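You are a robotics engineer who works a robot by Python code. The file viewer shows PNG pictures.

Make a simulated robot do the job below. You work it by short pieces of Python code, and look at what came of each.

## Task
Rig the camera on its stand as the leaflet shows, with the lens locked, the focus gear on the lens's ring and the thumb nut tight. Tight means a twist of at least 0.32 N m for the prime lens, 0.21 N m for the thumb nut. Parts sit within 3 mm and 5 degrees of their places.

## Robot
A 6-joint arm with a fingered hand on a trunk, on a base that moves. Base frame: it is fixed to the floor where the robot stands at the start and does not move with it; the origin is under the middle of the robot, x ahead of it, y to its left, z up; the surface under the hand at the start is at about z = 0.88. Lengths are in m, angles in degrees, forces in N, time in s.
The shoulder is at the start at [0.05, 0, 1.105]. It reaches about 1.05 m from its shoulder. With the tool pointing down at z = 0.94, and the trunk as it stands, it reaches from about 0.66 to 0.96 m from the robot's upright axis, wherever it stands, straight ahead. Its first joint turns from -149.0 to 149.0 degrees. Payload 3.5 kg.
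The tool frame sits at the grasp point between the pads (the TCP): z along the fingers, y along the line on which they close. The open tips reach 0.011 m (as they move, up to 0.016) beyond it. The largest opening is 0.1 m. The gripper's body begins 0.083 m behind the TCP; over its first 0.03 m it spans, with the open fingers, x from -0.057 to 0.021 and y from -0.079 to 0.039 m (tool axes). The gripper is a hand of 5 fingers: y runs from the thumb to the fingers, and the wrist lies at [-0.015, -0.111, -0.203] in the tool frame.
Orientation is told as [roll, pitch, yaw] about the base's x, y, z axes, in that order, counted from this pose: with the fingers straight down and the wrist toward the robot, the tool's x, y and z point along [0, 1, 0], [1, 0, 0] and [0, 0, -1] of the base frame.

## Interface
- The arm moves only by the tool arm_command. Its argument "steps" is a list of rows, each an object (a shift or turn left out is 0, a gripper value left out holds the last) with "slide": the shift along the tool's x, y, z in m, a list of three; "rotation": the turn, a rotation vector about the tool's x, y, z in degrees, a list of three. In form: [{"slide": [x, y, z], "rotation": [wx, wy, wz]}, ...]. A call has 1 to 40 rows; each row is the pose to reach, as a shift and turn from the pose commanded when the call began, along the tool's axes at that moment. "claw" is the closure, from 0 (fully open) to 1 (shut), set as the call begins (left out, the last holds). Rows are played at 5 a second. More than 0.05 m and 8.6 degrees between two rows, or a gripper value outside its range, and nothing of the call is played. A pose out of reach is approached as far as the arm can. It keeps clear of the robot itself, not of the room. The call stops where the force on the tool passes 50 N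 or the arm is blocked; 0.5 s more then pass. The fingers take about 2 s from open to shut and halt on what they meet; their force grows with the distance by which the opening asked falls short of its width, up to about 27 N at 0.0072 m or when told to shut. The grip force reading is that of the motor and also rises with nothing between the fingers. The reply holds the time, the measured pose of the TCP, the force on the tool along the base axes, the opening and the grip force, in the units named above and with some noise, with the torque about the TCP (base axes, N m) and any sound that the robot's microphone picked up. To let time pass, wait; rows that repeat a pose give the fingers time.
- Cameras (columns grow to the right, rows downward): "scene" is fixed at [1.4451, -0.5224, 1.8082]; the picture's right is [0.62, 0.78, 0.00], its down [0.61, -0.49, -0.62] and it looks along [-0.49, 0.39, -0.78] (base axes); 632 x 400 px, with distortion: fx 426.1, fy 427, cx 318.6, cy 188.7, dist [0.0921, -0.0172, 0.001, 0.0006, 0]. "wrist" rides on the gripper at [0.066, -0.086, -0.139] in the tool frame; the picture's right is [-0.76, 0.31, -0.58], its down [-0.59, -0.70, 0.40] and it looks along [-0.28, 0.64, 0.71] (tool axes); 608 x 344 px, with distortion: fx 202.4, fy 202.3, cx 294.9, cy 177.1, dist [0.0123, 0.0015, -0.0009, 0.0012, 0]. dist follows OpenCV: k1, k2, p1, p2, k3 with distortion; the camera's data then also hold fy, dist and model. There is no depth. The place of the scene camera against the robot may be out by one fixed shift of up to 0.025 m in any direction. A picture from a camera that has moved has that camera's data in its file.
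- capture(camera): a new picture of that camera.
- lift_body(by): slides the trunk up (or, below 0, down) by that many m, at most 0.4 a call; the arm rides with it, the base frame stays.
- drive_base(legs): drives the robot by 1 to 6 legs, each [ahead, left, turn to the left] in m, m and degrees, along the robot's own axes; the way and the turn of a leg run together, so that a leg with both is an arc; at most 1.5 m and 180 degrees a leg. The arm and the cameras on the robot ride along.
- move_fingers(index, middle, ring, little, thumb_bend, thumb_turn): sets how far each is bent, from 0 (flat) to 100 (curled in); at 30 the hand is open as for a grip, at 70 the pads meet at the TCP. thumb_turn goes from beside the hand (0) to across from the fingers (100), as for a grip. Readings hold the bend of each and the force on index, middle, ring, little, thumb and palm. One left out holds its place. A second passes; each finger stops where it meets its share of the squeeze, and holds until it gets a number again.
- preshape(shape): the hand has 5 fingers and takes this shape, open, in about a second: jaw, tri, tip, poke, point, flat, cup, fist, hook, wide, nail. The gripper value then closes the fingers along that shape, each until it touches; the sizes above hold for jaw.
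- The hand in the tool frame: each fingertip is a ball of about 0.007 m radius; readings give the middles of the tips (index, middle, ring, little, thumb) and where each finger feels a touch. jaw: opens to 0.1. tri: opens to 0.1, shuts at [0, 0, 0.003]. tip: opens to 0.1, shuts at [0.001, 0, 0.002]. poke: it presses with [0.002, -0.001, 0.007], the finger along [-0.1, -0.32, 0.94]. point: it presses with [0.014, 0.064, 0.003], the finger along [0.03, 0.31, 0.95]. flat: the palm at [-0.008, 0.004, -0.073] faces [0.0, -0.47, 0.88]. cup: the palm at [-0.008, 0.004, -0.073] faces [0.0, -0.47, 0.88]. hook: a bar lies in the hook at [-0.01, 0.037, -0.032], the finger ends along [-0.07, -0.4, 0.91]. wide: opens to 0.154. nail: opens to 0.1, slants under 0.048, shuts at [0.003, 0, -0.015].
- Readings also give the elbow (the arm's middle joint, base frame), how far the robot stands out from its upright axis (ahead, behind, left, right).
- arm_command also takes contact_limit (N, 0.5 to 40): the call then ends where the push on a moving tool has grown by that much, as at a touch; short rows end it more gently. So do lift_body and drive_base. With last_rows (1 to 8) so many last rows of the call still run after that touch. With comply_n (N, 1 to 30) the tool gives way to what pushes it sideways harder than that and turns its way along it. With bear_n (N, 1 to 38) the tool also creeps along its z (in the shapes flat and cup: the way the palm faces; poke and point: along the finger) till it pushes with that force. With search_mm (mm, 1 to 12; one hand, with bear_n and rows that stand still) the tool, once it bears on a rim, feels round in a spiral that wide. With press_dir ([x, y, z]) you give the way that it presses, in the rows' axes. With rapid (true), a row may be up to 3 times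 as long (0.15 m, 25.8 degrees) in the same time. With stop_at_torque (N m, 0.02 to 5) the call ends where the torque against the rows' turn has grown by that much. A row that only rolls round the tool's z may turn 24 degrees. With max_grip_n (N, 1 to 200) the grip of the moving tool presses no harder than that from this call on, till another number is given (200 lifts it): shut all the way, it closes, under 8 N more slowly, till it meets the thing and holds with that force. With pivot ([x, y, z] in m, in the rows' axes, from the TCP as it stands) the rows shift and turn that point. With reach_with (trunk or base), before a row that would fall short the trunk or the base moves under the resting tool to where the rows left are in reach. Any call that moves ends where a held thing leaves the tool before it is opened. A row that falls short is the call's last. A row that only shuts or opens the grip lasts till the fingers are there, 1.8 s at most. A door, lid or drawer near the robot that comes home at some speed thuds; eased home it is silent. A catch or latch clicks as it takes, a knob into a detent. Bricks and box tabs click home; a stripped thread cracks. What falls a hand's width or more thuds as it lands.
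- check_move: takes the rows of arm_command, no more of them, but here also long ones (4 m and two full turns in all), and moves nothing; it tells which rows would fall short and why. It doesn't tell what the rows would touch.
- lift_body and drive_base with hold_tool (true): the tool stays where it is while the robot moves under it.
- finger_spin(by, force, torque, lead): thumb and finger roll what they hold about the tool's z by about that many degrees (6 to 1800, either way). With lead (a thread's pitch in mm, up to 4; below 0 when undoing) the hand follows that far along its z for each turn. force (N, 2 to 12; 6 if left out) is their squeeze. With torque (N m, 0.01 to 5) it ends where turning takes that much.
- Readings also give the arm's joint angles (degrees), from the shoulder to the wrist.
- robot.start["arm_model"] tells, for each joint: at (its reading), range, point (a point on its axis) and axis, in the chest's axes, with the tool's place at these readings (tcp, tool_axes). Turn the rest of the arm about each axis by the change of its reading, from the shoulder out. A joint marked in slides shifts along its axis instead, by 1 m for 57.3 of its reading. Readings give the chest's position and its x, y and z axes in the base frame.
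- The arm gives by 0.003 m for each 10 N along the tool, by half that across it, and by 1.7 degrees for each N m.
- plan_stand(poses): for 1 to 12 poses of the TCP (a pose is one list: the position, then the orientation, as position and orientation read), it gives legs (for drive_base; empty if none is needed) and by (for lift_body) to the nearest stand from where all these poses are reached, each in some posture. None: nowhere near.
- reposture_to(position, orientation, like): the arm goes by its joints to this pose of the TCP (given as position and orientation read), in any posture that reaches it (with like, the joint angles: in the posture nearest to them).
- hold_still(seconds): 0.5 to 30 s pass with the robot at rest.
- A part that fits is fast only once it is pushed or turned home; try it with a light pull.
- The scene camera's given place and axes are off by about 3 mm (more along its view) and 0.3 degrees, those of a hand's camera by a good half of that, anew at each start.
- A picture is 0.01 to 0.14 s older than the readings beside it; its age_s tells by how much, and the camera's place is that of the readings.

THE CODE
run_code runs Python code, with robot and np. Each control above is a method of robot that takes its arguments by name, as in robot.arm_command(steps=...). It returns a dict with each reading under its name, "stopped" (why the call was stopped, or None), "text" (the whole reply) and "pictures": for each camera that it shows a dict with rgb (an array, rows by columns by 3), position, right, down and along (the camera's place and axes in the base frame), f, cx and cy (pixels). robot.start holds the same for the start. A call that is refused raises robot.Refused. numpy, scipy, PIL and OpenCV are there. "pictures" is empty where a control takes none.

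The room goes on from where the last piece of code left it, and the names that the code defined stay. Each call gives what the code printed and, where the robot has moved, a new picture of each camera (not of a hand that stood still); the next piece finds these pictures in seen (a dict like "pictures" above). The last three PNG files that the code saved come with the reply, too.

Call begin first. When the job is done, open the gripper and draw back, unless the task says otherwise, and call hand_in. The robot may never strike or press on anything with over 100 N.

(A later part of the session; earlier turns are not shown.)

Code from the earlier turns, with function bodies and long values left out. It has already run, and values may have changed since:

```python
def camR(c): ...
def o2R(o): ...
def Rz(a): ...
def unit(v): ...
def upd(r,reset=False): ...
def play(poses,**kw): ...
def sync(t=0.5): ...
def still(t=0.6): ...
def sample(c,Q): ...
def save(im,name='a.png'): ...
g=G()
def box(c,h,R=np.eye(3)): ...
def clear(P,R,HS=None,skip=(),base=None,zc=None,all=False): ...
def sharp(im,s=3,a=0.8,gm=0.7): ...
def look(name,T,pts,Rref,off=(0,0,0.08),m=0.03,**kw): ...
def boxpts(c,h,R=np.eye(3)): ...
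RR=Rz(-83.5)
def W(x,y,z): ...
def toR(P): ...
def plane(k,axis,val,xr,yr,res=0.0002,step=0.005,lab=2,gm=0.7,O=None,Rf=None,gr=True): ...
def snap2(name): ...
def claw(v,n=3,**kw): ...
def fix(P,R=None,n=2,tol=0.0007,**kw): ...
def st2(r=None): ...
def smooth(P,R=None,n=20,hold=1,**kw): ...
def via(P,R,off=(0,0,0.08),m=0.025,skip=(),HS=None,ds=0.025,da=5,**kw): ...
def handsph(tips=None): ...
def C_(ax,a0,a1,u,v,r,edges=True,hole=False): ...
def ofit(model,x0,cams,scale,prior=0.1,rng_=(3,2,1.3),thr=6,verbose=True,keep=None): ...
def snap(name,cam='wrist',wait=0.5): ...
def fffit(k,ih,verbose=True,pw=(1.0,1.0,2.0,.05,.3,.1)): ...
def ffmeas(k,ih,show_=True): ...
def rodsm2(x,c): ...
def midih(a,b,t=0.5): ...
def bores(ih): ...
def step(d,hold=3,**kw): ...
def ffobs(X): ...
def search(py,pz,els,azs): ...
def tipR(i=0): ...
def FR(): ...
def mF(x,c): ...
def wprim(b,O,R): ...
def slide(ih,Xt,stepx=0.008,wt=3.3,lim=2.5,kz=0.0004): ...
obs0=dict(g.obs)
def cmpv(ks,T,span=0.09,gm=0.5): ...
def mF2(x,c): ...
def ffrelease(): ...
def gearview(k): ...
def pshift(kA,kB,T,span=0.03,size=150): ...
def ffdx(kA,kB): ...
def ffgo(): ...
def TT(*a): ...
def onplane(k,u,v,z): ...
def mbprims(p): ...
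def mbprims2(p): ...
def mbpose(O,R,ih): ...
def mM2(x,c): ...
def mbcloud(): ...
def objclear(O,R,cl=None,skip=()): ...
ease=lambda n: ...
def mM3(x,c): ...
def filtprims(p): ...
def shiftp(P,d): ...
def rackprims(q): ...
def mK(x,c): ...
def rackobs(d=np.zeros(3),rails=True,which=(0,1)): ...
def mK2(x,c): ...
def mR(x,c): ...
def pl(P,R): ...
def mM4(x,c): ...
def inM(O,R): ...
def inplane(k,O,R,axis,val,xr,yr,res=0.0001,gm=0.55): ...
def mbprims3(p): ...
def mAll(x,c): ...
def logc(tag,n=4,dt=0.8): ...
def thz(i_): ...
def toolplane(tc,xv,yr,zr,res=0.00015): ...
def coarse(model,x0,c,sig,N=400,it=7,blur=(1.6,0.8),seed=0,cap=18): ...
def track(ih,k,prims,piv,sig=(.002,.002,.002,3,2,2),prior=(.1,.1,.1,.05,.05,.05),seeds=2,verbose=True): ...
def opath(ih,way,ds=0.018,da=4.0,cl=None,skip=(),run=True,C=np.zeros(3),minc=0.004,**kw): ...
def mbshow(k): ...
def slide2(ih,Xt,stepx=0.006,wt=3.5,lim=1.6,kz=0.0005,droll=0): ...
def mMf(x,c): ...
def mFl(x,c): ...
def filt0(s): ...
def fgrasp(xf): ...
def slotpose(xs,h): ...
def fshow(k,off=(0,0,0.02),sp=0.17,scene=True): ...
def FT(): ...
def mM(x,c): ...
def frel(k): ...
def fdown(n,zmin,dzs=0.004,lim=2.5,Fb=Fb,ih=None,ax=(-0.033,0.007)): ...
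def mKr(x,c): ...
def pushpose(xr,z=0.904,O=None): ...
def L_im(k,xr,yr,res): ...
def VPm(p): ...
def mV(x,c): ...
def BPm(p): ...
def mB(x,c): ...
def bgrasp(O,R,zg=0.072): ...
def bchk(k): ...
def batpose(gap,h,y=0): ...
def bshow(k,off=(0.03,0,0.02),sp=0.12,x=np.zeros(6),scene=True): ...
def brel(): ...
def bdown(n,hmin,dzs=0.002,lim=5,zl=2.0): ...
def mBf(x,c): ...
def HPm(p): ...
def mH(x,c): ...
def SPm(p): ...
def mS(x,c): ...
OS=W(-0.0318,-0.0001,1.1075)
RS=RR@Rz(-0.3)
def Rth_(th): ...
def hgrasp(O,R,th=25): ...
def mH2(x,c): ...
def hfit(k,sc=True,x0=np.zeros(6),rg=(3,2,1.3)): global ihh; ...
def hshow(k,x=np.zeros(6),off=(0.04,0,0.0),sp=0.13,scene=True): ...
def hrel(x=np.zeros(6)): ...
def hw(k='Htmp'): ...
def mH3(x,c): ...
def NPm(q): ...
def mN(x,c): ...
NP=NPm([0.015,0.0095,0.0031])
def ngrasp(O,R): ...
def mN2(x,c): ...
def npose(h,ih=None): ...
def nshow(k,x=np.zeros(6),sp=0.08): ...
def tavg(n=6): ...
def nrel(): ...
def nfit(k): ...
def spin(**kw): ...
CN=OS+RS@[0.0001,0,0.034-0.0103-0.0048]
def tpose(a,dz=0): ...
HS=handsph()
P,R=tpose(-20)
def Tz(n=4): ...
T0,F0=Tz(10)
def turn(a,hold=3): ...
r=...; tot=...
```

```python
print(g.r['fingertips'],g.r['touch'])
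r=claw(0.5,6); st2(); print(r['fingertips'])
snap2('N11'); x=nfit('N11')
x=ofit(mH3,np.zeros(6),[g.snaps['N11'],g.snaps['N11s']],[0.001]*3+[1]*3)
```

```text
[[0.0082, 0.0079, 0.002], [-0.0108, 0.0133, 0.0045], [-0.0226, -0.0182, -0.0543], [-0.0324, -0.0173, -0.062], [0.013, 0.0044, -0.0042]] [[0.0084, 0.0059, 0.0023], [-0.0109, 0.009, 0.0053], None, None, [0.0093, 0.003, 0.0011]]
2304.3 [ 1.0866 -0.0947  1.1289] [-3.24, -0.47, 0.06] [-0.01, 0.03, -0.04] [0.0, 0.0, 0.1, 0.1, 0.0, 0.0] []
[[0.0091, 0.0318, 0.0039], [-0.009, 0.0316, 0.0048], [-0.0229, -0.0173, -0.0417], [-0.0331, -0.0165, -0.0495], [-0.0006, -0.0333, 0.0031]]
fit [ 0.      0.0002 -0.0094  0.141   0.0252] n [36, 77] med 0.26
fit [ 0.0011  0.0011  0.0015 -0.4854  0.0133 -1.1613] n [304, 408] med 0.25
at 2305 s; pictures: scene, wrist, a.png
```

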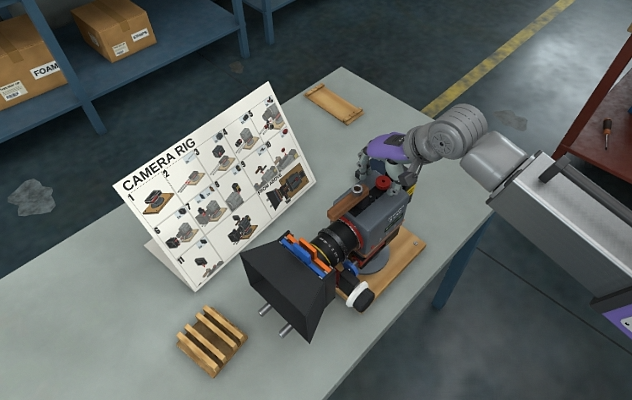

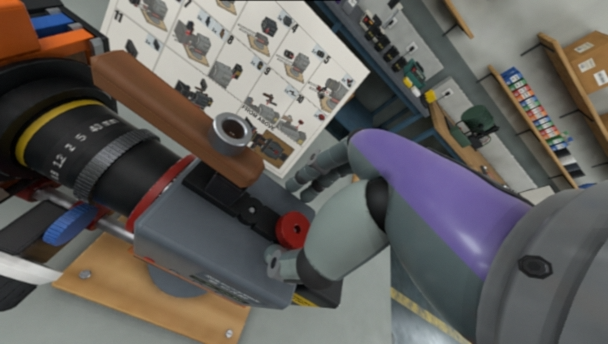

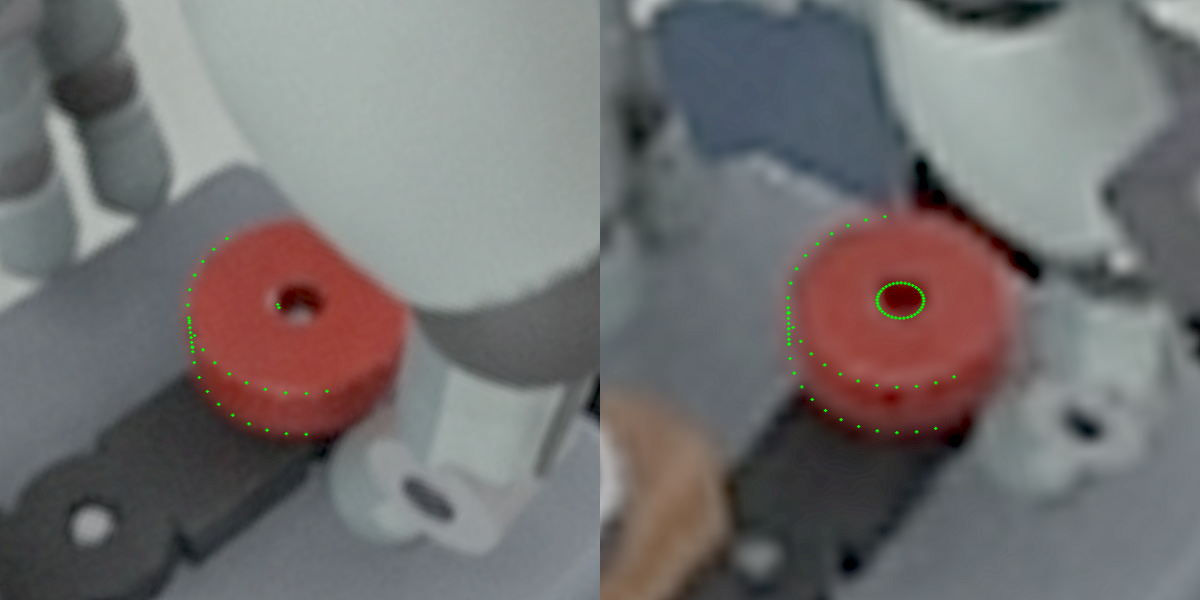

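```python
print(Tz(2),g.R.T@(CN-g.P),g.R.T@(CN-g.cP))
sync()
P,R=tpose(-15,-0.002)
r=smooth(P+[0,0,0.002],R,n=10,hold=3); r=smooth(P,R,n=2,hold=3,contact_limit=2); print(r['stopped'])
for i in range(3):
    fix(P,R); 
print(g.R.T@(CN-g.P)); T0,F0=Tz(6); print(T0,F0)
snap2('N12'); x=nfit('N12')
c=g.snaps['N12']
mm=lambda x,c:(np.array(x[:3]),RS,NP)
xx=ofit(mm,CN+[0,0,0.0048],[c],[0.001,0.001,0.00002]); print(g.R.T@(xx-g.P))
```

```text
(np.float64(0.01699660371866072), array([-0.0905,  0.3978, -0.015 ])) [-0.007  -0.0082  0.0024] [-0.0001  0.0002  0.0034]
None
[-0.0016 -0.0008  0.0007]
-0.003264055155145507 [-0.0054  0.0409  0.1033]
fit [-0.      0.0005 -0.0093  0.0403  0.0166] n [79, 105] med 0.25
fit [ 1.094  -0.0867  1.1312] n [79] med 0.27
[-0.0013 -0.0011 -0.0041]
at 2318 s; pictures: scene, wrist, a.png
```

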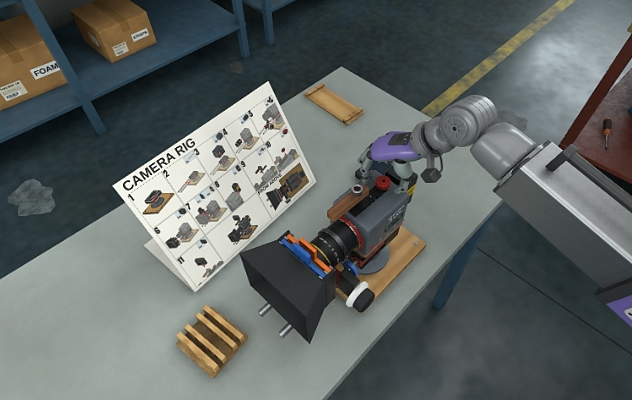

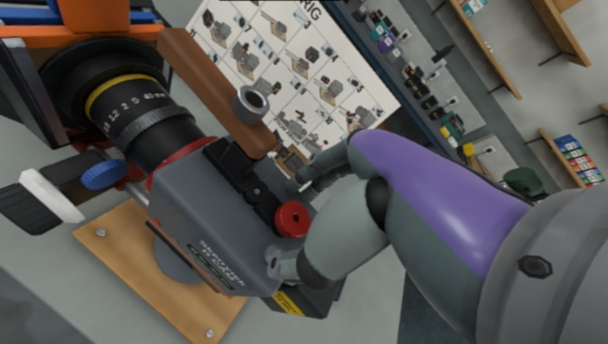

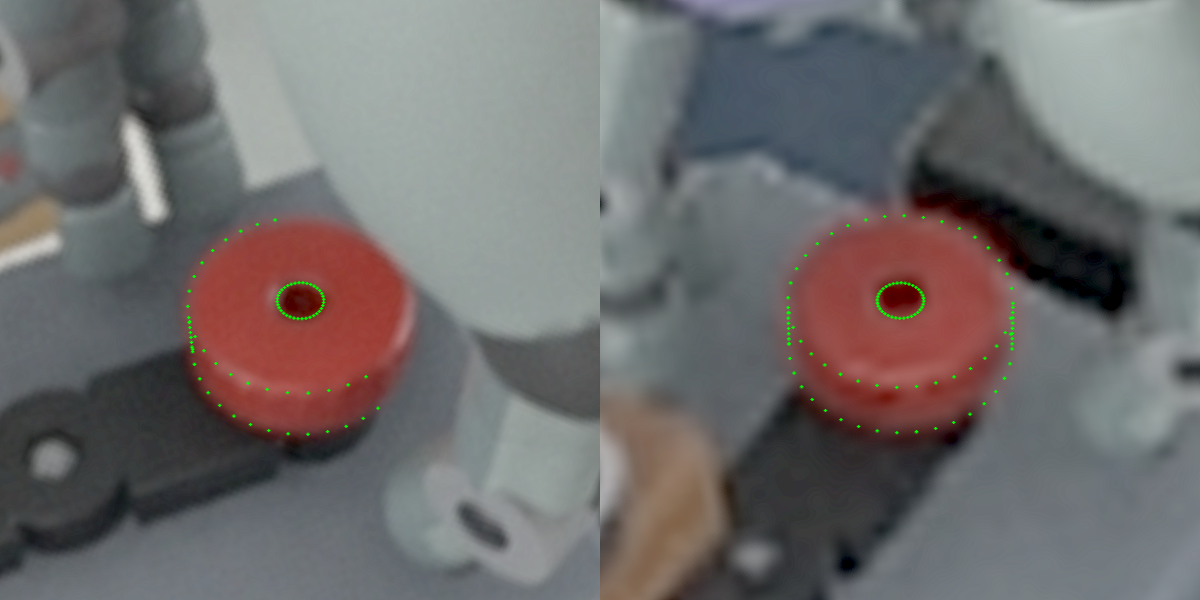

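```python
r=smooth(g.cP+[0,0,0.0017],g.cR,n=2,hold=4); print(g.R.T@(CN-g.P))
r=claw(1.0,9,max_grip_n=27); st2(); print(r['touch'],r['fingertips'][4])
def Tnow():
    r=g.r; F=np.array(r.get('mean force',r['contact_force'])); return (np.array(r['torque'])+np.cross(g.P-CN,F))[2],RR.T@F
tot=0; hist=[]
for i in range(14):
    r=turn(2.5,2); tot+=2.5; t,F=Tnow(); hist.append(t)
    print(tot,round(t,3),F.round(1),[g.r['finger forces'][j] for j in (0,1,4)],[None if q is None else np.round(q,4).tolist() for q in [g.r['touch'][j] for j in (0,1,4)]],g.r['fingertips'][4])
    if np.mean(hist[-2:])>0.265 or abs(F).max()>8 or g.r['fingertips'][4][2]<-0.0008 or abs(g.r['fingertips'][4][0])>0.008: break
print(Tz(3))
```

```text
[-0.0018 -0.0011  0.0003]
2322.1 [ 1.0941 -0.0894  1.1268] [0.6, -0.83, -0.01] [-0.01, -0.01, -0.14] [11.8, 16.6, 0.1, 0.0, 26.2, 0.0] [0.0037, 0.0037, None, None, 0.0029]
[[0.0077, 0.01, 0.0037], [-0.006, 0.0145, 0.0037], None, None, [0.0017, -0.0139, 0.0029]] [0.0022, -0.0177, 0.0022]
2.5 -0.088 [ 4.1  2.3 -0.4] [12.6, 17.1, 25.9] [[0.007, 0.0106, 0.0045], [-0.0059, 0.0153, 0.0036], [0.0003, -0.0141, 0.0033]] [0.0016, -0.0185, 0.0026]
5.0 -0.029 [4.3 4.8 0.1] [11.7, 16.7, 26.5] [[0.0069, 0.0116, 0.0032], [-0.0058, 0.0148, 0.0039], [-0.0005, -0.0134, 0.0036]] [0.0016, -0.0185, 0.0026]
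7.5 0.04 [ 6.4  4.5 -0.5] [11.1, 15.6, 26.9] [[0.0072, 0.0116, 0.0038], [-0.0058, 0.0139, 0.0039], [-0.0005, -0.0138, 0.0028]] [-0.0005, -0.0177, 0.0034]
10.0 -0.06 [ 3.3  5.2 -0.2] [17.5, 21.9, 27.7] [[0.0081, 0.0114, 0.0031], [-0.0087, 0.0136, 0.0028], [-0.0007, -0.0136, 0.0032]] [0.0018, -0.0191, 0.0032]
12.5 -0.06 [3.1 4.7 0.5] [17.1, 21.6, 27.3] [[0.0078, 0.0114, 0.0034], [-0.0082, 0.0136, 0.0027], [-0.0002, -0.0146, 0.0032]] [-0.0003, -0.0187, 0.0032]
15.0 -0.009 [3.  5.  0.2] [14.8, 20.2, 27.6] [[0.0073, 0.0121, 0.0035], [-0.0069, 0.0135, 0.0037], [-0.0008, -0.0142, 0.0023]] [-0.0006, -0.0191, 0.0031]
17.5 -0.088 [ 2.2  5.9 -0.4] [11.4, 14.4, 27.7] [[0.0086, 0.0112, 0.0042], [-0.0068, 0.0132, 0.0031], [-0.0006, -0.0149, 0.003]] [-0.0006, -0.0191, 0.0031]
20.0 -0.0 [ 5.4  5.1 -0.1] [13.6, 13.2, 27.8] [[0.0071, 0.011, 0.0021], [-0.007, 0.0126, 0.003], [-0.0023, -0.0151, 0.0029]] [-0.002, -0.02, 0.0033]
22.5 0.032 [5.6 6.3 0.3] [13.2, 12.4, 29.0] [[0.0077, 0.0108, 0.0032], [-0.0077, 0.0118, 0.0034], [-0.0031, -0.0146, 0.0025]] [-0.0026, -0.0197, 0.0026]
25.0 0.073 [7.5 7.2 0.1] [13.5, 11.1, 29.2] [[0.0073, 0.0109, 0.0025], [-0.0072, 0.0123, 0.0039], [-0.0029, -0.015, 0.003]] [-0.0026, -0.0197, 0.0026]
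27.5 0.2 [ 8.6  6.3 -0.1] [14.9, 10.4, 28.6] [[0.0072, 0.0112, 0.0022], [-0.0071, 0.0126, 0.0038], [-0.0018, -0.0155, 0.0029]] [-0.0026, -0.0197, 0.0026]
(np.float64(0.15114974584270138), array([ 6.2621,  6.2882, -0.1   ]))
at 2330 s; pictures: scene, wrist
```

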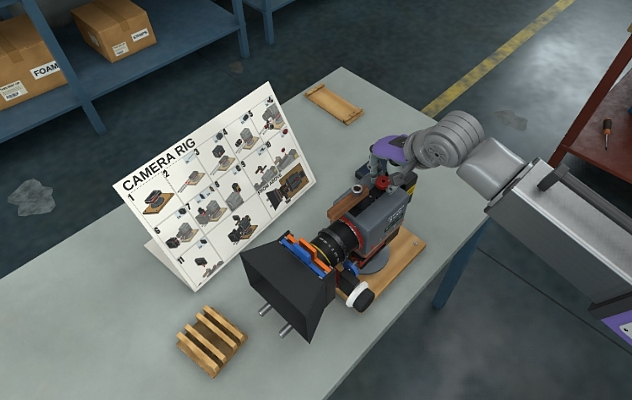

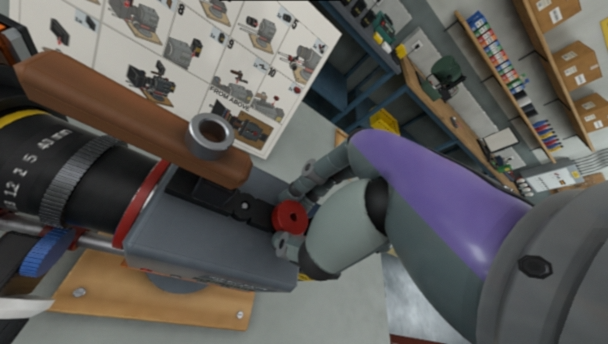

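```python
def turn2(a,d,hold=2):
    Rd=Rz(-a); r=play([(CN+Rd@(g.cP-CN)+RR@d,Rd@g.cR)]*hold); return r
t,F=Tnow(); hist=[]
for i in range(10):
    d=np.r_[np.clip(F[:2]*0.00008,-0.0006,0.0006),0]
    r=turn2(2.5,d); tot+=2.5; t,F=Tnow(); hist.append(t)
    print(tot,round(t,3),F.round(1),[g.r['finger forces'][j] for j in (0,1,4)],[None if q is None else np.round(q,4).tolist() for q in [g.r['touch'][j] for j in (0,1,4)]],g.r['fingertips'][4])
    if (len(hist)>1 and np.mean(hist[-2:])>0.27) or abs(F).max()>12 or g.r['fingertips'][4][2]<-0.0008 or abs(g.r['fingertips'][4][0])>0.008: break
print(Tz(3))
```

```text
30.0 0.259 [3.1 5.5 0.4] [14.8, 10.2, 27.5] [[0.0078, 0.0115, 0.0027], [-0.0081, 0.0113, 0.003], [-0.0016, -0.0148, 0.0025]] [-0.0006, -0.0204, 0.0033]
32.5 0.258 [4.1 4.5 0.8] [17.0, 10.7, 27.5] [[0.006, 0.0128, 0.0034], [-0.0084, 0.0111, 0.0026], [-0.0002, -0.0148, 0.0028]] [-0.0002, -0.0201, 0.0031]
35.0 0.228 [ 3.7  4.1 -0.3] [17.0, 10.5, 27.5] [[0.0059, 0.0126, 0.004], [-0.0077, 0.011, 0.0032], [-0.0001, -0.0151, 0.0032]] [-0.0002, -0.0201, 0.0031]
37.5 0.298 [5.5 5.6 0. ] [16.5, 9.9, 28.7] [[0.0057, 0.0131, 0.0033], [-0.0077, 0.0114, 0.0029], [-0.0002, -0.0156, 0.0039]] [-0.0002, -0.0201, 0.0031]
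40.0 0.25 [ 4.6  2.3 -0.4] [17.8, 10.9, 27.5] [[0.0058, 0.0127, 0.0037], [-0.0074, 0.0107, 0.003], [0.0003, -0.0146, 0.0028]] [-0.0002, -0.0201, 0.0031]
(np.float64(0.26996206116375515), array([ 5.9169,  2.3755, -0.0533]))
at 2334 s; pictures: scene, wrist
```

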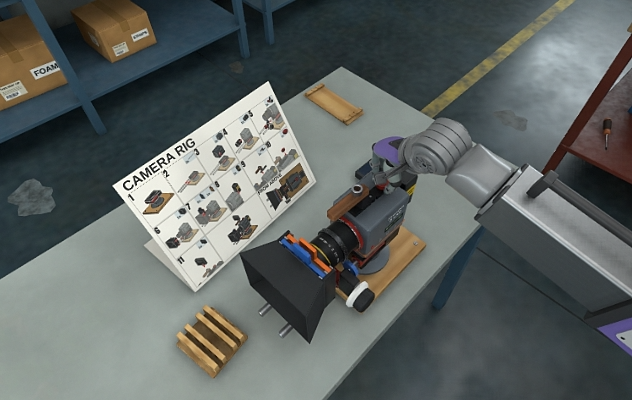

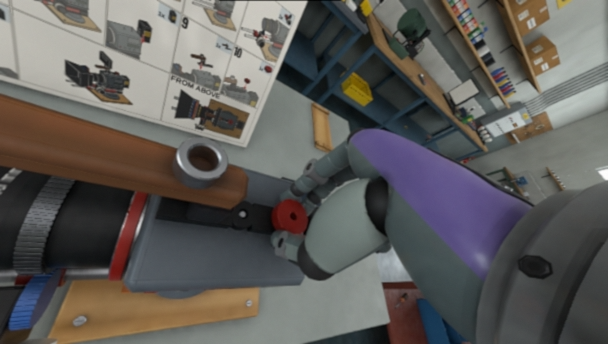

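```python
print(Tz(6))
t,F=Tnow()
for i in range(2):
    d=np.r_[np.clip(F[:2]*0.00008,-0.0006,0.0006),0]
    r=turn2(2.0,d); tot+=2; t,F=Tz(4); print(tot,round(t,3),F.round(1),g.r['fingertips'][4],[l for l in r['text'].split('\n') if 'sound' in l.lower() or 'heard' in l.lower()])
    if t>0.29: break
snap('N13',wait=0)
r=claw(0.5,6); st2()
snap2('N14'); x=nfit('N14')
```

```text
(np.float64(0.25082384477728364), array([ 7.0104,  2.167 , -0.095 ]))
42.0 0.211 [ 6.9  2.  -0.1] [-0.0014, -0.0194, 0.0026] []
44.0 0.036 [-0.2  5.3  0.1] [0.0006, -0.0193, 0.0032] []
2346.6 [ 1.0952 -0.083   1.1283] [0.25, -0.22, -0.26] [-0.03, -0.02, -0.04] [0.0, 0.0, 0.0, 0.0, 0.0, 0.1] []
fit [-0.      0.0005 -0.0089 -0.0104  0.1921] n [85, 2] med 0.23
at 2347 s; pictures: scene, wrist, a.png
```

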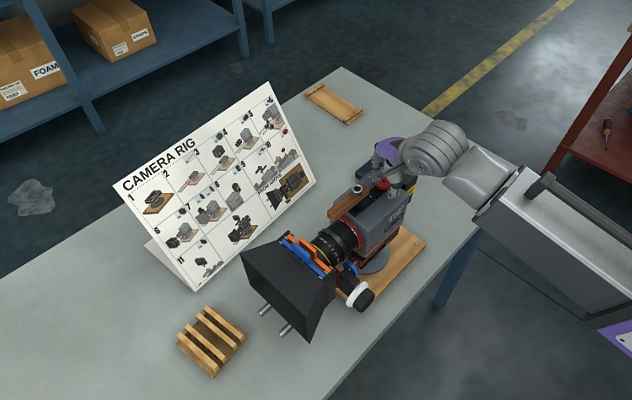

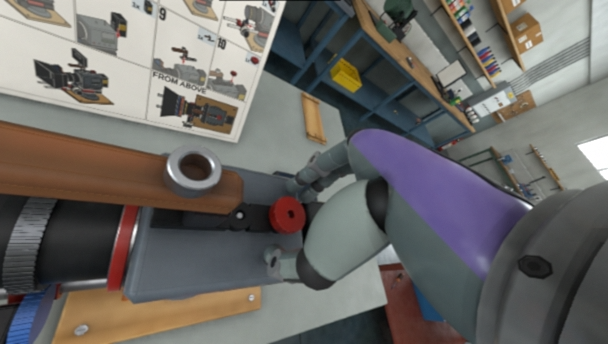

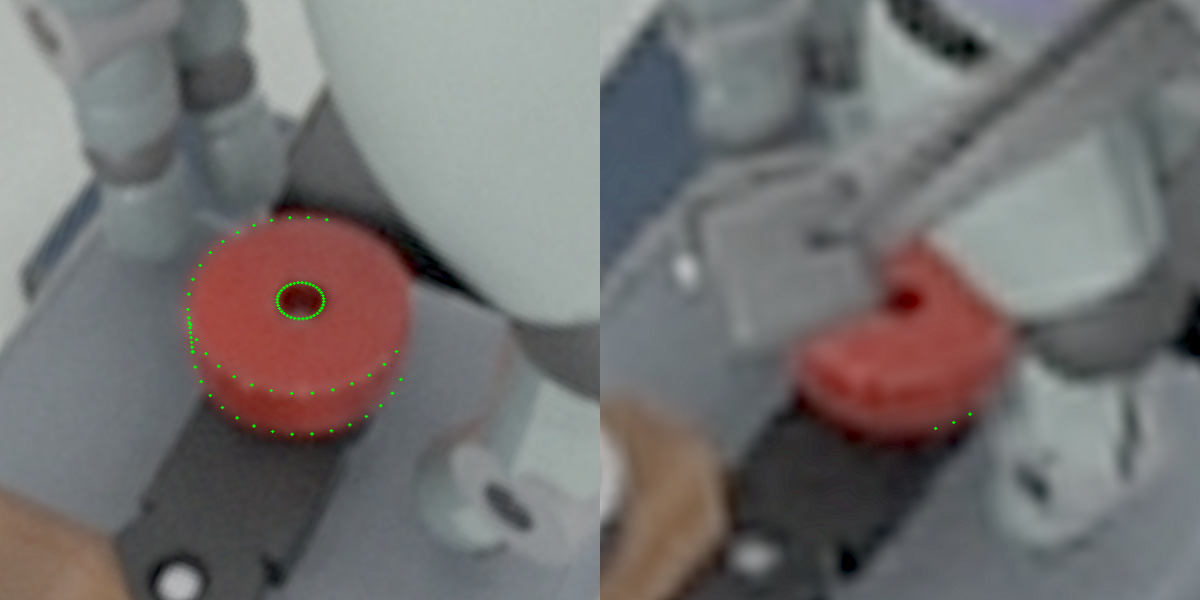

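```python
r=smooth(g.cP+[0,0,0.07],g.cR,n=8,hold=1,contact_limit=3)
g.obs['nutf']=box(CN,[0.015,0.015,0.006]); obs0['nutf']=g.obs['nutf']
T=OS+[0,0,0.012]; pts=boxpts(T,[0.02,0.015,0.014],RR)
Rref=Rz(-174)@o2R([0,-30,0])
c=look('N15',T,pts,Rref,vdir=RR@unit([0.1,-1,0.0]),vtol=6,maxang=70,m=0.02,dmax=0.16,N=5000)
if c is not None:
    print(toR(c['position']))
    save(plane('N15','y',0.0,(-0.06,0.02),(1.098,1.142),res=0.00006,step=0.002,lab=2,gm=0.55))
```

```text
N15 3.34 [ 1.0524 -0.0435  1.2246] [-87.9, -46.0, -102.1] [7.5, 86.1, 0.0, 4.3, -31.0, 33.5, -15.3]
[-0.0495  0.0983  1.1216]
at 2356 s; pictures: scene, wrist, a.png
```

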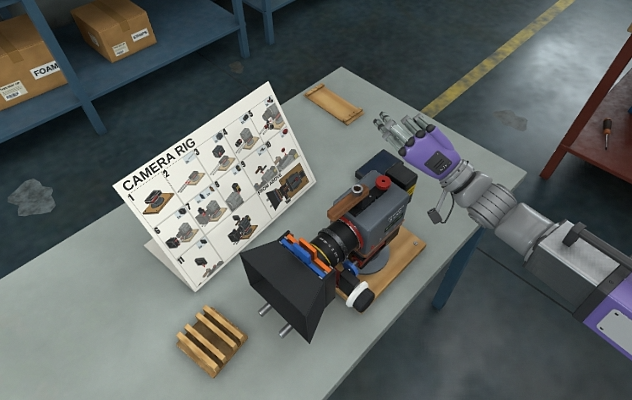

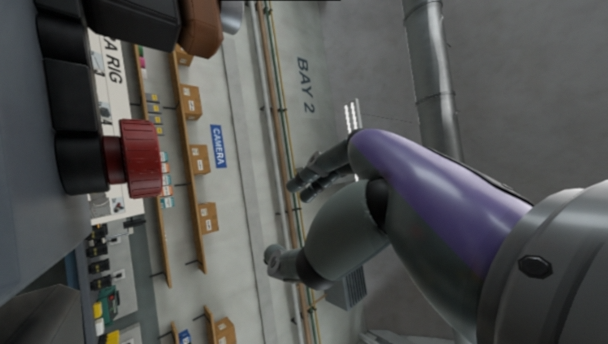

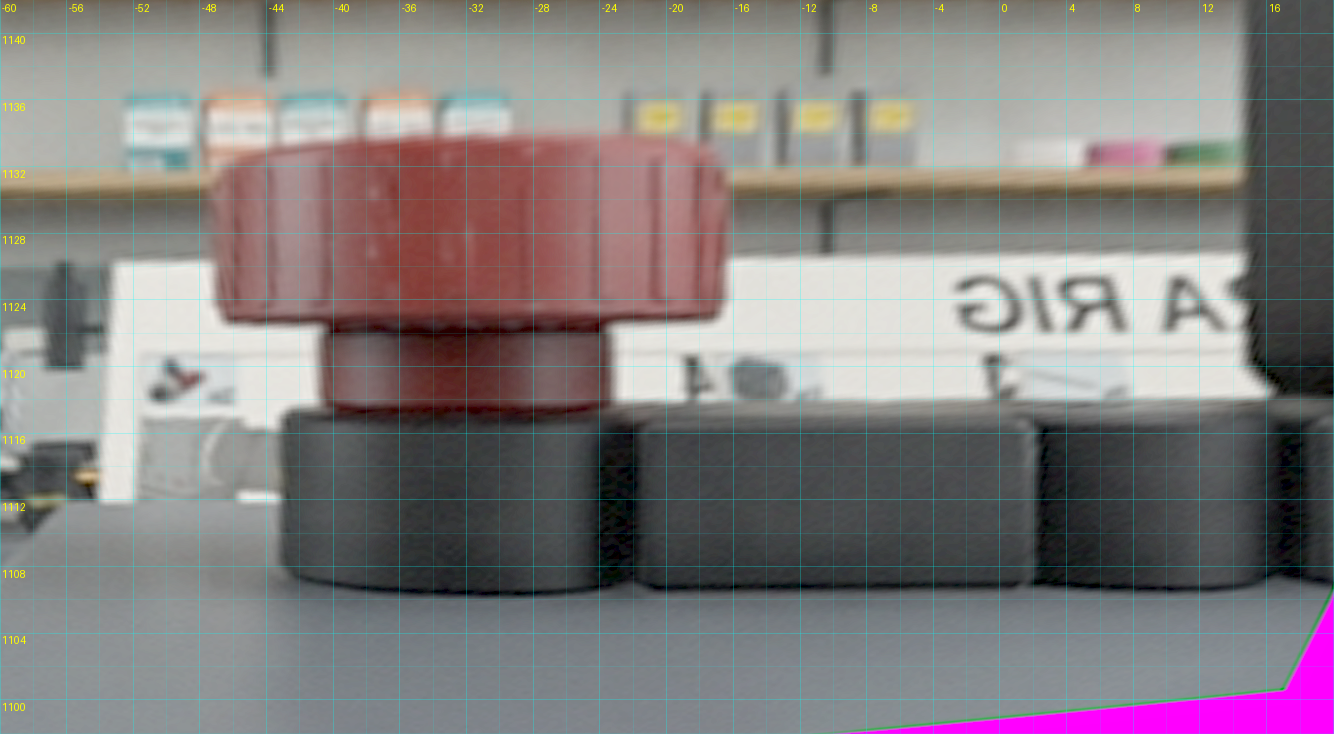

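```python
PN15=(g.cP.copy(),g.cR.copy(),g.P.copy())
CN=W(-0.0319,0.0,1.1274)
def tpose(a,dz=0):
    R=RS@np.diag([1.,-1,-1])@Rz(a); return CN+[0,0,dz]-R@[0.0001,-0.0008,0.0023],R
P,R=tpose(-15,0.05)
r=via(P,R,m=0.015)
P,R=tpose(-15)
r=smooth(P+[0,0,0.004],R,n=8,hold=2,contact_limit=2); r=smooth(P,R,n=2,hold=3)
for i in range(3): fix(P,R,tol=0.0005)
print(g.R.T@(CN-g.P),g.R.T@(CN-g.cP)); print(Tz(3))
snap('N16',wait=0); xx=ofit(mm,CN+[0,0,0.0048],[g.snaps['N16']],[0.001,0.001,0.00002]); print(g.R.T@(xx-g.P))
```

```text
[-0.     -0.0013  0.0022] [-0.0042 -0.0098  0.0027]
(np.float64(-0.010061366457579615), array([-0.0092, -0.1399, -0.05  ]))
fit [ 1.0949 -0.0871  1.1322] n [82] med 0.25
[ 0.0006 -0.001  -0.0024]
at 2367 s; pictures: scene, wrist
```

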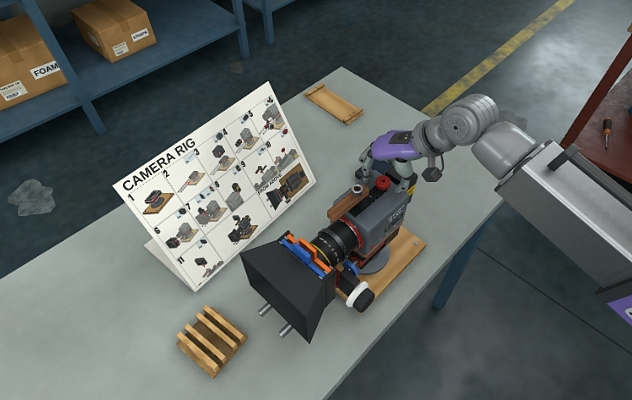

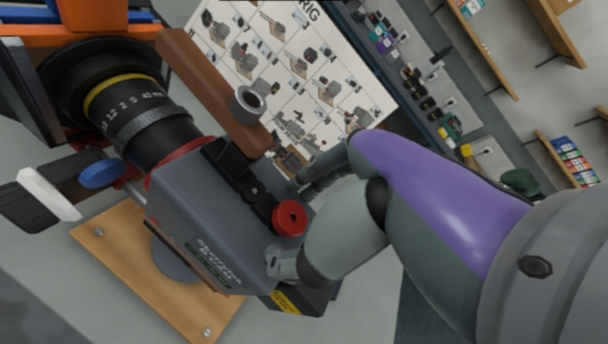

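```python
sync()
def snd(r): return [l for l in r['text'].split('\n') if any(w in l.lower() for w in ('sound','heard','crack','click','thud'))]
r=claw(1.0,9,max_grip_n=27); print(Tnow(),r['touch'],r['fingertips'][4],snd(r))
t,F=Tnow(); hist=[]; tot=0
for i in range(18):
    d=np.r_[np.clip(F[:2]*0.00008,-0.0006,0.0006),0]
    r=turn2(2.5,d); tot+=2.5; t,F=Tnow(); hist.append(t)
    print(tot,round(t,3),F.round(1),[g.r['finger forces'][j] for j in (0,1,4)],[None if q is None else np.round(q,4).tolist() for q in [g.r['touch'][j] for j in (0,1,4)]],g.r['fingertips'][4],snd(r))
    if (len(hist)>2 and np.mean(hist[-3:])>0.255) or abs(F).max()>11 or g.r['fingertips'][4][2]<-0.0008 or abs(g.r['fingertips'][4][0])>0.008: break
r=still(0.5); print(Tnow(),snd(r))
r=claw(0.5,6); st2(); print(snd(r))
```

```text
(np.float64(-0.12022275512601822), array([-1.1739, -1.2049,  0.26  ])) [[0.0088, 0.0107, 0.0043], [-0.0059, 0.012, 0.0036], None, None, [0.0007, -0.0165, 0.0028]] [0.0012, -0.0204, 0.0031] []
2.5 -0.062 [-1.6 -1.1 -0.2] [13.6, 14.8, 26.8] [[0.0091, 0.0109, 0.004], [-0.0066, 0.0123, 0.004], [0.0001, -0.0155, 0.0028]] [0.0004, -0.0201, 0.0033] []
5.0 -0.032 [-1.1 -0.1 -0.3] [13.4, 14.7, 27.4] [[0.0092, 0.011, 0.0041], [-0.0064, 0.0119, 0.0034], [-0.0013, -0.0152, 0.0027]] [-0.0011, -0.02, 0.0029] []
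7.5 0.181 [ 1.  -3.3 -0.9] [20.2, 17.9, 27.3] [[0.0043, 0.0122, 0.0037], [-0.0054, 0.0127, 0.0038], [-0.002, -0.0153, 0.003]] [-0.0022, -0.0198, 0.0029] []
10.0 0.277 [ 3.3  0.5 -0.5] [20.6, 15.9, 28.3] [[0.0041, 0.0131, 0.004], [-0.0057, 0.0122, 0.0035], [-0.0022, -0.0161, 0.0032]] [-0.0033, -0.0197, 0.003] []
12.5 0.198 [ 1.5 -3.8  0.8] [20.1, 14.1, 27.1] [[0.0057, 0.012, 0.0042], [-0.006, 0.0123, 0.0036], [-0.002, -0.0155, 0.0034]] [-0.0026, -0.0203, 0.0025] []
15.0 0.235 [ 0.8 -3.1 -0.3] [22.2, 18.4, 29.4] [[0.0068, 0.0121, 0.0031], [-0.0039, 0.0125, 0.0047], [-0.0003, -0.0162, 0.003]] [-0.0026, -0.0203, 0.0025] []
17.5 0.257 [-2.8  0.2  0.3] [23.6, 10.4, 28.7] [[0.007, 0.0123, 0.0041], [-0.011, 0.0093, 0.0029], [0.0009, -0.0148, 0.0021]] [0.0022, -0.0199, 0.0034] []
20.0 0.18 [-6.1  0.8  1.1] [17.6, 11.3, 26.9] [[0.0062, 0.0141, 0.0047], [-0.0069, 0.0102, 0.0037], [0.0038, -0.0152, 0.0035]] [0.0031, -0.0202, 0.0033] []
22.5 0.228 [-6.2  1.3 -1.6] [17.6, 11.8, 28.0] [[0.0059, 0.0131, 0.0042], [-0.007, 0.0098, 0.0032], [0.0023, -0.0155, 0.003]] [0.0018, -0.0201, 0.0035] []
25.0 0.22 [-3.4  1.6 -0.6] [17.8, 11.3, 28.7] [[0.0057, 0.014, 0.0035], [-0.0068, 0.0093, 0.0031], [0.0021, -0.0145, 0.0034]] [0.0005, -0.0203, 0.0033] []
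27.5 0.169 [-4.8  0.6 -0.1] [18.7, 15.3, 28.0] [[0.0062, 0.0135, 0.0043], [-0.0046, 0.011, 0.0049], [0.0017, -0.0146, 0.0023]] [0.0007, -0.0203, 0.0029] []
30.0 0.203 [-2.3 -0.3  0.1] [19.1, 14.6, 28.0] [[0.006, 0.0146, 0.0044], [-0.004, 0.0105, 0.0035], [0.001, -0.0155, 0.0027]] [-0.0014, -0.0201, 0.0036] []
32.5 0.193 [-1.8  1.4  0.6] [18.4, 13.6, 29.2] [[0.0059, 0.0135, 0.0042], [-0.0041, 0.0092, 0.0042], [-0.0004, -0.0155, 0.0034]] [-0.0018, -0.02, 0.003] []
35.0 0.152 [-2.2 -0.2  0.9] [18.5, 13.2, 28.4] [[0.0061, 0.0132, 0.0037], [-0.0054, 0.0111, 0.0039], [0.0001, -0.0148, 0.0024]] [-0.002, -0.02, 0.0019] []
37.5 -0.186 [-10.2   5.4  -0.5] [17.9, 2.8, 23.2] [[0.0124, 0.0136, 0.0036], [-0.0056, 0.0044, 0.0014], [0.0019, -0.0124, 0.0014]] [-0.0006, -0.0168, 0.0019] []
40.0 0.084 [-7.7  5.7  0.3] [18.4, 5.6, 24.2] [[0.006, 0.0144, 0.0034], [-0.0062, 0.0051, 0.0022], [0.0008, -0.0127, 0.0025]] [-0.0006, -0.017, 0.0023] []
42.5 0.15 [-5.4  5.  -1.5] [18.0, 4.1, 24.9] [[0.0065, 0.0145, 0.0035], [-0.0056, 0.004, 0.0015], [0.0013, -0.0131, 0.0018]] [-0.0016, -0.0168, 0.0021] []
45.0 0.112 [-5.9  3.9 -0.9] [17.5, 3.2, 23.6] [[0.0061, 0.0143, 0.0039], [-0.0047, 0.004, 0.0018], [0.0012, -0.0129, 0.0023]] [-0.0016, -0.0168, 0.0021] []
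(np.float64(-0.03745571190391121), array([-7.5855,  7.5372, -0.77  ])) []
2385.9 [ 1.0967 -0.0778  1.1285] [-1.6, 4.66, 0.46] [-0.02, 0.02, -0.01] [0.1, 0.1, 0.1, 0.0, 0.1, 0.0] []
[]
at 2386 s; pictures: scene, wrist
```

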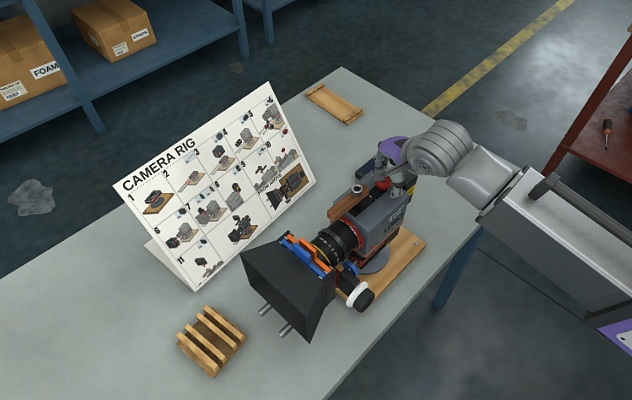

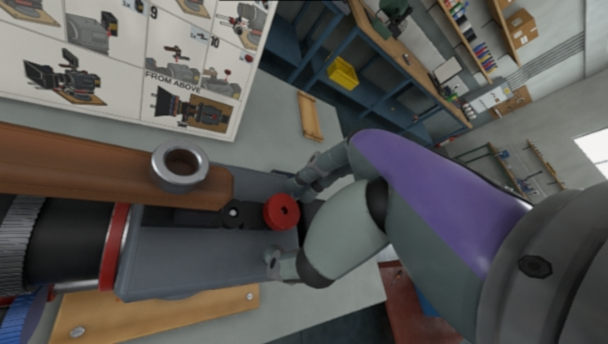

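```python
r=still(1); print(FR(),g.R.T@(CN-g.P),g.R.T@(CN-g.cP))
r=smooth(g.cP+[0,0,0.07],g.cR,n=8,hold=3,contact_limit=3); print(toR(g.P)-toR(g.cP))
r=via(PN15[2],PN15[1],m=0.012); still(1); print(toR(g.P)-toR(g.cP)); sync()
fix(PN15[2],PN15[1])
snap('N17')
def ribs(k):
    c=g.snaps[k]
    # centre of the nut from the silhouette in this view
    mm2=lambda x,c:(W(x[0],0,x[1]),RS,[C_('z',-0.0097,0,0,0,0.0152),C_('z',-0.015,-0.0097,0,0,0.0087)])
    x=ofit(mm2,np.array([-0.0319,1.1323]),[c],[0.001,0.001],verbose=False); O=W(x[0],0,x[1])
    a=np.radians(np.arange(25,175,0.125)); z=np.arange(-0.001,-0.009,-0.00005); A,Z=np.meshgrid(a,z)
    P=O+(np.stack([0.015*np.cos(A),0.015*np.sin(A),Z],-1))@RR.T
    return sharp(sample(c,(P-c['position'])@camR(c)),6,1.0,0.55)
a,b=ribs('N15'),ribs('N17')
save(np.vstack([a,b]))
```

```text
[-0.059  -0.1644  0.09  ] [ 0.0092 -0.0012  0.0011] [ 0.0042 -0.0019  0.0023]
[0.0008 0.0017 0.0004]
[-0.003   0.0006  0.    ]
at 2399 s; pictures: scene, wrist, a.png
```

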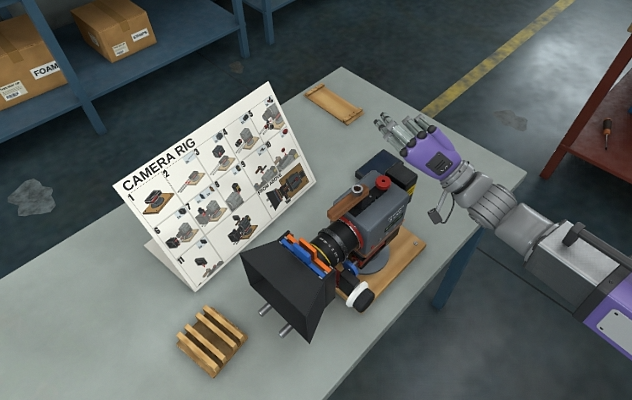

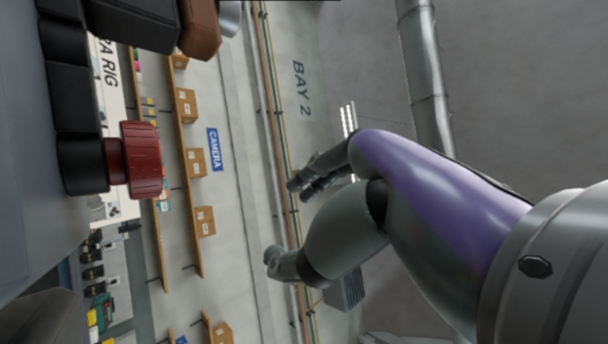

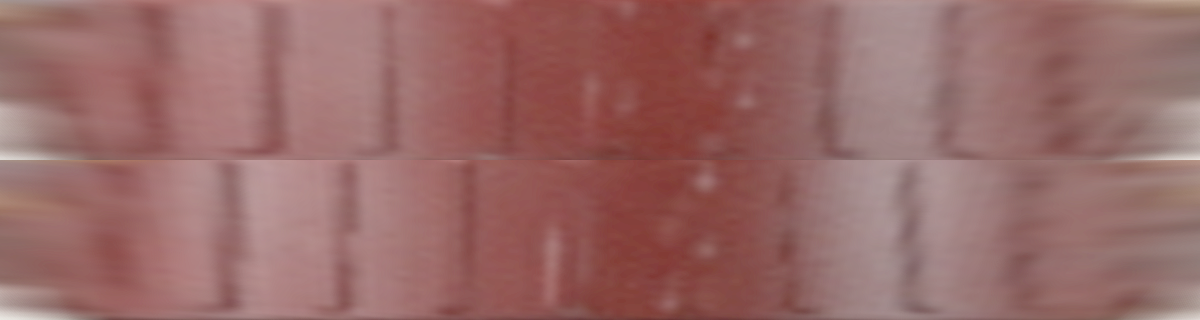

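```python
P,R=tpose(-15,0.05)
r=via(P,R,m=0.015)
P,R=tpose(-15)
r=smooth(P+[0,0,0.004],R,n=8,hold=2,contact_limit=2); r=smooth(P,R,n=2,hold=3)
for i in range(3): fix(P,R,tol=0.0005)
print(g.R.T@(CN-g.P),g.R.T@(CN-g.cP)); sync()
r=claw(1.0,8,max_grip_n=8); print(Tnow(),r['finger forces'])
r=turn2(3,np.zeros(3)); print(Tnow())
Rd=Rz(-2); r=play([(CN+Rd@(g.cP-CN),Rd@g.cR)]*3,claw=1.0,max_grip_n=27); print(Tnow(),r['finger forces'])
t,F=Tnow(); hist=[]; tot=5
for i in range(7):
    r=turn2(2.5,np.zeros(3)); tot+=2.5; t,F=Tnow(); hist.append(t)
    print(tot,round(t,3),F.round(1),[g.r['finger forces'][j] for j in (0,1,4)],g.r['fingertips'][4],snd(r))
    if (len(hist)>1 and np.mean(hist[-2:])>0.26) or abs(F).max()>11 or g.r['fingertips'][4][2]<-0.0008 or (len(hist)>2 and max(hist)>0.24 and t<max(hist)-0.06): break
r=claw(0.5,6); st2(); print(snd(r))
r=still(1)
r=smooth(g.cP+[0,0,0.07],g.cR,n=8,hold=3,contact_limit=3); print(toR(g.P)-toR(g.cP))
r=via(PN15[2],PN15[1],m=0.012); still(1); print(toR(g.P)-toR(g.cP)); sync()
fix(PN15[2],PN15[1])
snap('N18')
save(np.vstack([ribs(k) for k in ('N15','N17','N18')]))
```

```text
[ 0.001  -0.0007  0.0032] [ 0.003  -0.0005  0.002 ]
(np.float64(-0.030418541320633815), array([-0.3376,  0.129 ,  0.11  ])) [0.1, 2.2, 0.1, 0.0, 2.8, 0.0]
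(np.float64(0.029481438325328437), array([-0.3295,  0.6414, -0.3   ]))
(np.float64(-0.008145755047045114), array([-3.0768,  4.7086, -0.3   ])) [2.9, 15.8, 0.1, 0.0, 22.2, 0.0]
7.5 0.103 [-3.2  5.3  0.6] [4.9, 17.2, 27.0] [0.0, -0.0174, 0.0028] []
10.0 0.083 [-2.5  4.9 -0.6] [5.2, 18.5, 27.6] [-0.0014, -0.0166, 0.0028] []
12.5 0.101 [-3.1  6.   0.4] [4.8, 17.9, 27.2] [-0.0025, -0.0178, 0.0034] []
15.0 0.039 [-4.1  3.5  0.1] [4.3, 19.4, 27.5] [-0.0026, -0.0169, 0.003] []
17.5 0.109 [-4.3  4.1  0.4] [4.1, 19.1, 27.6] [-0.0031, -0.0169, 0.0031] []
20.0 0.13 [-4.5  3.5 -0.8] [4.0, 17.8, 26.9] [-0.0031, -0.0169, 0.0031] []
22.5 0.113 [-11.    7.3   0.5] [6.7, 18.1, 27.5] [0.0, -0.0165, 0.0031] []
2424.7 [ 1.0944 -0.0822  1.1294] [4.82, 2.9, -0.8] [0.0, -0.02, 0.04] [0.0, 0.1, 0.0, 0.0, 0.1, 0.0] []
[]
[-0.0001 -0.001   0.0009]
[ 0.0008 -0.0003 -0.0005]
at 2437 s; pictures: scene, wrist, a.png
```

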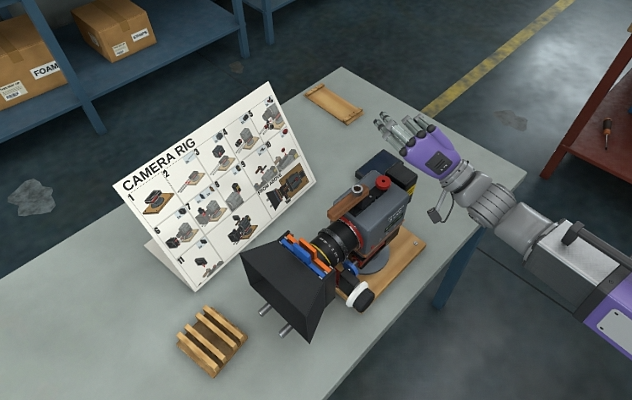

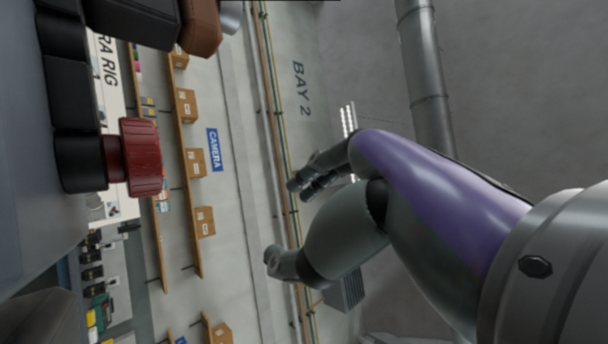

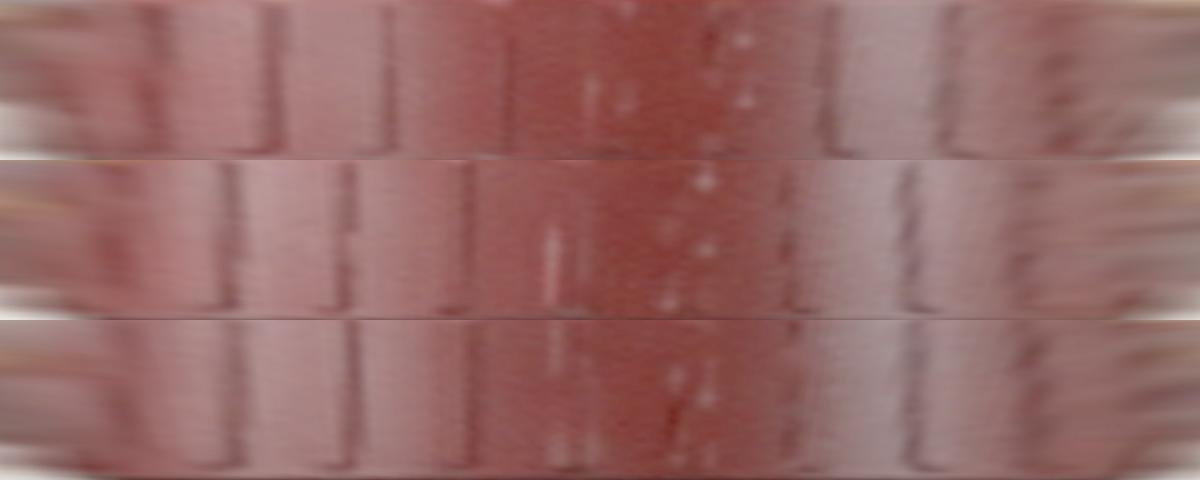

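```python
P,R=tpose(-10,0.05)
r=via(P,R,m=0.015)
upd(robot.preshape(shape='tip')); r=claw(0.55,4); print(r['gripper_width'])
R=RS@np.diag([1.,-1,-1])@Rz(-10); P=CN-R@[0.0,-0.001,0.0025]
r=smooth(P+[0,0,0.004],R,n=8,hold=2,contact_limit=2); r=smooth(P,R,n=2,hold=3)
for i in range(3): fix(P,R,tol=0.0005)
print(g.R.T@(CN-g.P),g.R.T@(CN-g.cP)); sync()
r=spin(by=90,force=12,torque=0.26,lead=1.0)
print(r['text'])
```

```text
0.0451
[-0.0004 -0.0015  0.003 ] [ 0.     -0.0007  0.0026]
['contact_force: [-0.3, 0.0, -0.1]', 'mean force: [-0.5, 0.24, -0.01]', 'torque: [-0.01, 0.03, 0.0]', 'gripper_width: 0.0246', 'finger_force: 0.1', 'finger forces: [0.0, 0.0, 0.0, 0.0, 0.1, 0.1]', 'fingers rolled: 91.0', 'strokes: 4'] None [-0.6  1.3 -8.8]
t: 2464.3
position: [1.0932, -0.0868, 1.131]
orientation: [0.1, 0.2, -164.1]
contact_force: [-0.3, 0.0, -0.1]
mean force: [-0.5, 0.24, -0.01]
torque: [-0.01, 0.03, 0.0]
gripper_width: 0.0246
finger_force: 0.1
shape: tip
bend: [56.0, 94.0, 95.0, 99.0, 59.0, 100.0]
finger forces: [0.0, 0.0, 0.0, 0.0, 0.1, 0.1]
fingertips: [[0.007, 0.0224, 0.0051], [-0.0084, -0.0138, -0.037], [-0.024, -0.0184, -0.043], [-0.0323, -0.0153, -0.0542], [-0.0058, -0.0232, 0.0033]]
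joint angles: [3.0, 102.2, 0.0, 9.4, 8.4, -66.4, -13.7]
elbow: [1.2958, -0.0356, 1.3141]
trunk travel left (down, up): [-0.694, 0.016]
robot x, y, heading: [1.8759, -0.003, -174.3]
stands out: [0.83, 0.34, 0.31, 0.31]
chest position: [1.8718, -0.0039, 1.1981]
chest axes: [[-0.9946, -0.1035, -0.0009], [0.1035, -0.9946, -0.0006], [-0.0009, -0.0007, 1.0]]
fingers rolled: 91.0
strokes: 4
at 2464 s; pictures: scene, wrist
```

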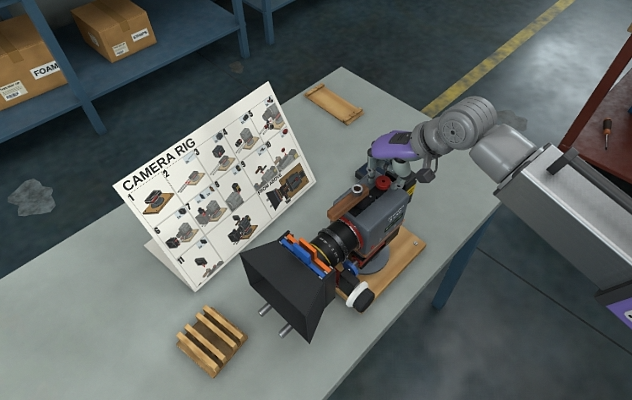

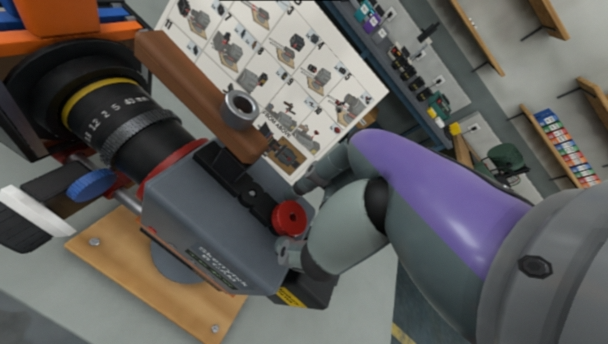

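```python
r=spin(by=540,force=12,torque=0.26,lead=0.3)
print(r['text'])
```

```text
['contact_force: [-4.7, -4.3, -0.6]', 'mean force: [-6.14, -4.83, 0.11]', 'torque: [-0.01, 0.01, 0.0]', 'gripper_width: 0.0033', 'finger_force: 26.8', 'finger forces: [0.1, 0.0, 0.0, 0.0, 0.0, 0.0]', 'fingers rolled: 231.0', 'strokes: 7', 'stopped: the grip shut on nothing'] the grip shut on nothing [  8.4  -0.4 -11.7]
t: 2519.0
position: [1.0931, -0.0968, 1.1281]
orientation: [1.0, -0.4, -134.7]
contact_force: [-4.7, -4.3, -0.6]
mean force: [-6.14, -4.83, 0.11]
torque: [-0.01, 0.01, 0.0]
gripper_width: 0.0033
finger_force: 26.8
shape: tip
bend: [68.0, 100.0, 100.0, 100.0, 81.0, 98.0]
finger forces: [0.1, 0.0, 0.0, 0.0, 0.0, 0.0]
fingertips: [[0.0004, 0.0103, 0.0023], [-0.0084, -0.0159, -0.0494], [-0.0235, -0.0197, -0.055], [-0.0318, -0.0169, -0.0639], [0.0117, 0.0104, -0.0066]]
joint angles: [6.6, 101.3, 0.0, 11.2, 27.4, -75.5, -46.3]
elbow: [1.2573, -0.0029, 1.3134]
trunk travel left (down, up): [-0.694, 0.016]
robot x, y, heading: [1.8758, -0.0033, -174.2]
stands out: [0.842, 0.34, 0.31, 0.31]
chest position: [1.8715, -0.0062, 1.1984]
chest axes: [[-0.9945, -0.1048, -0.0016], [0.1048, -0.9945, -0.001], [-0.0015, -0.0012, 1.0]]
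fingers rolled: 231.0
strokes: 7
stopped: the grip shut on nothing
at 2519 s; pictures: scene, wrist
```

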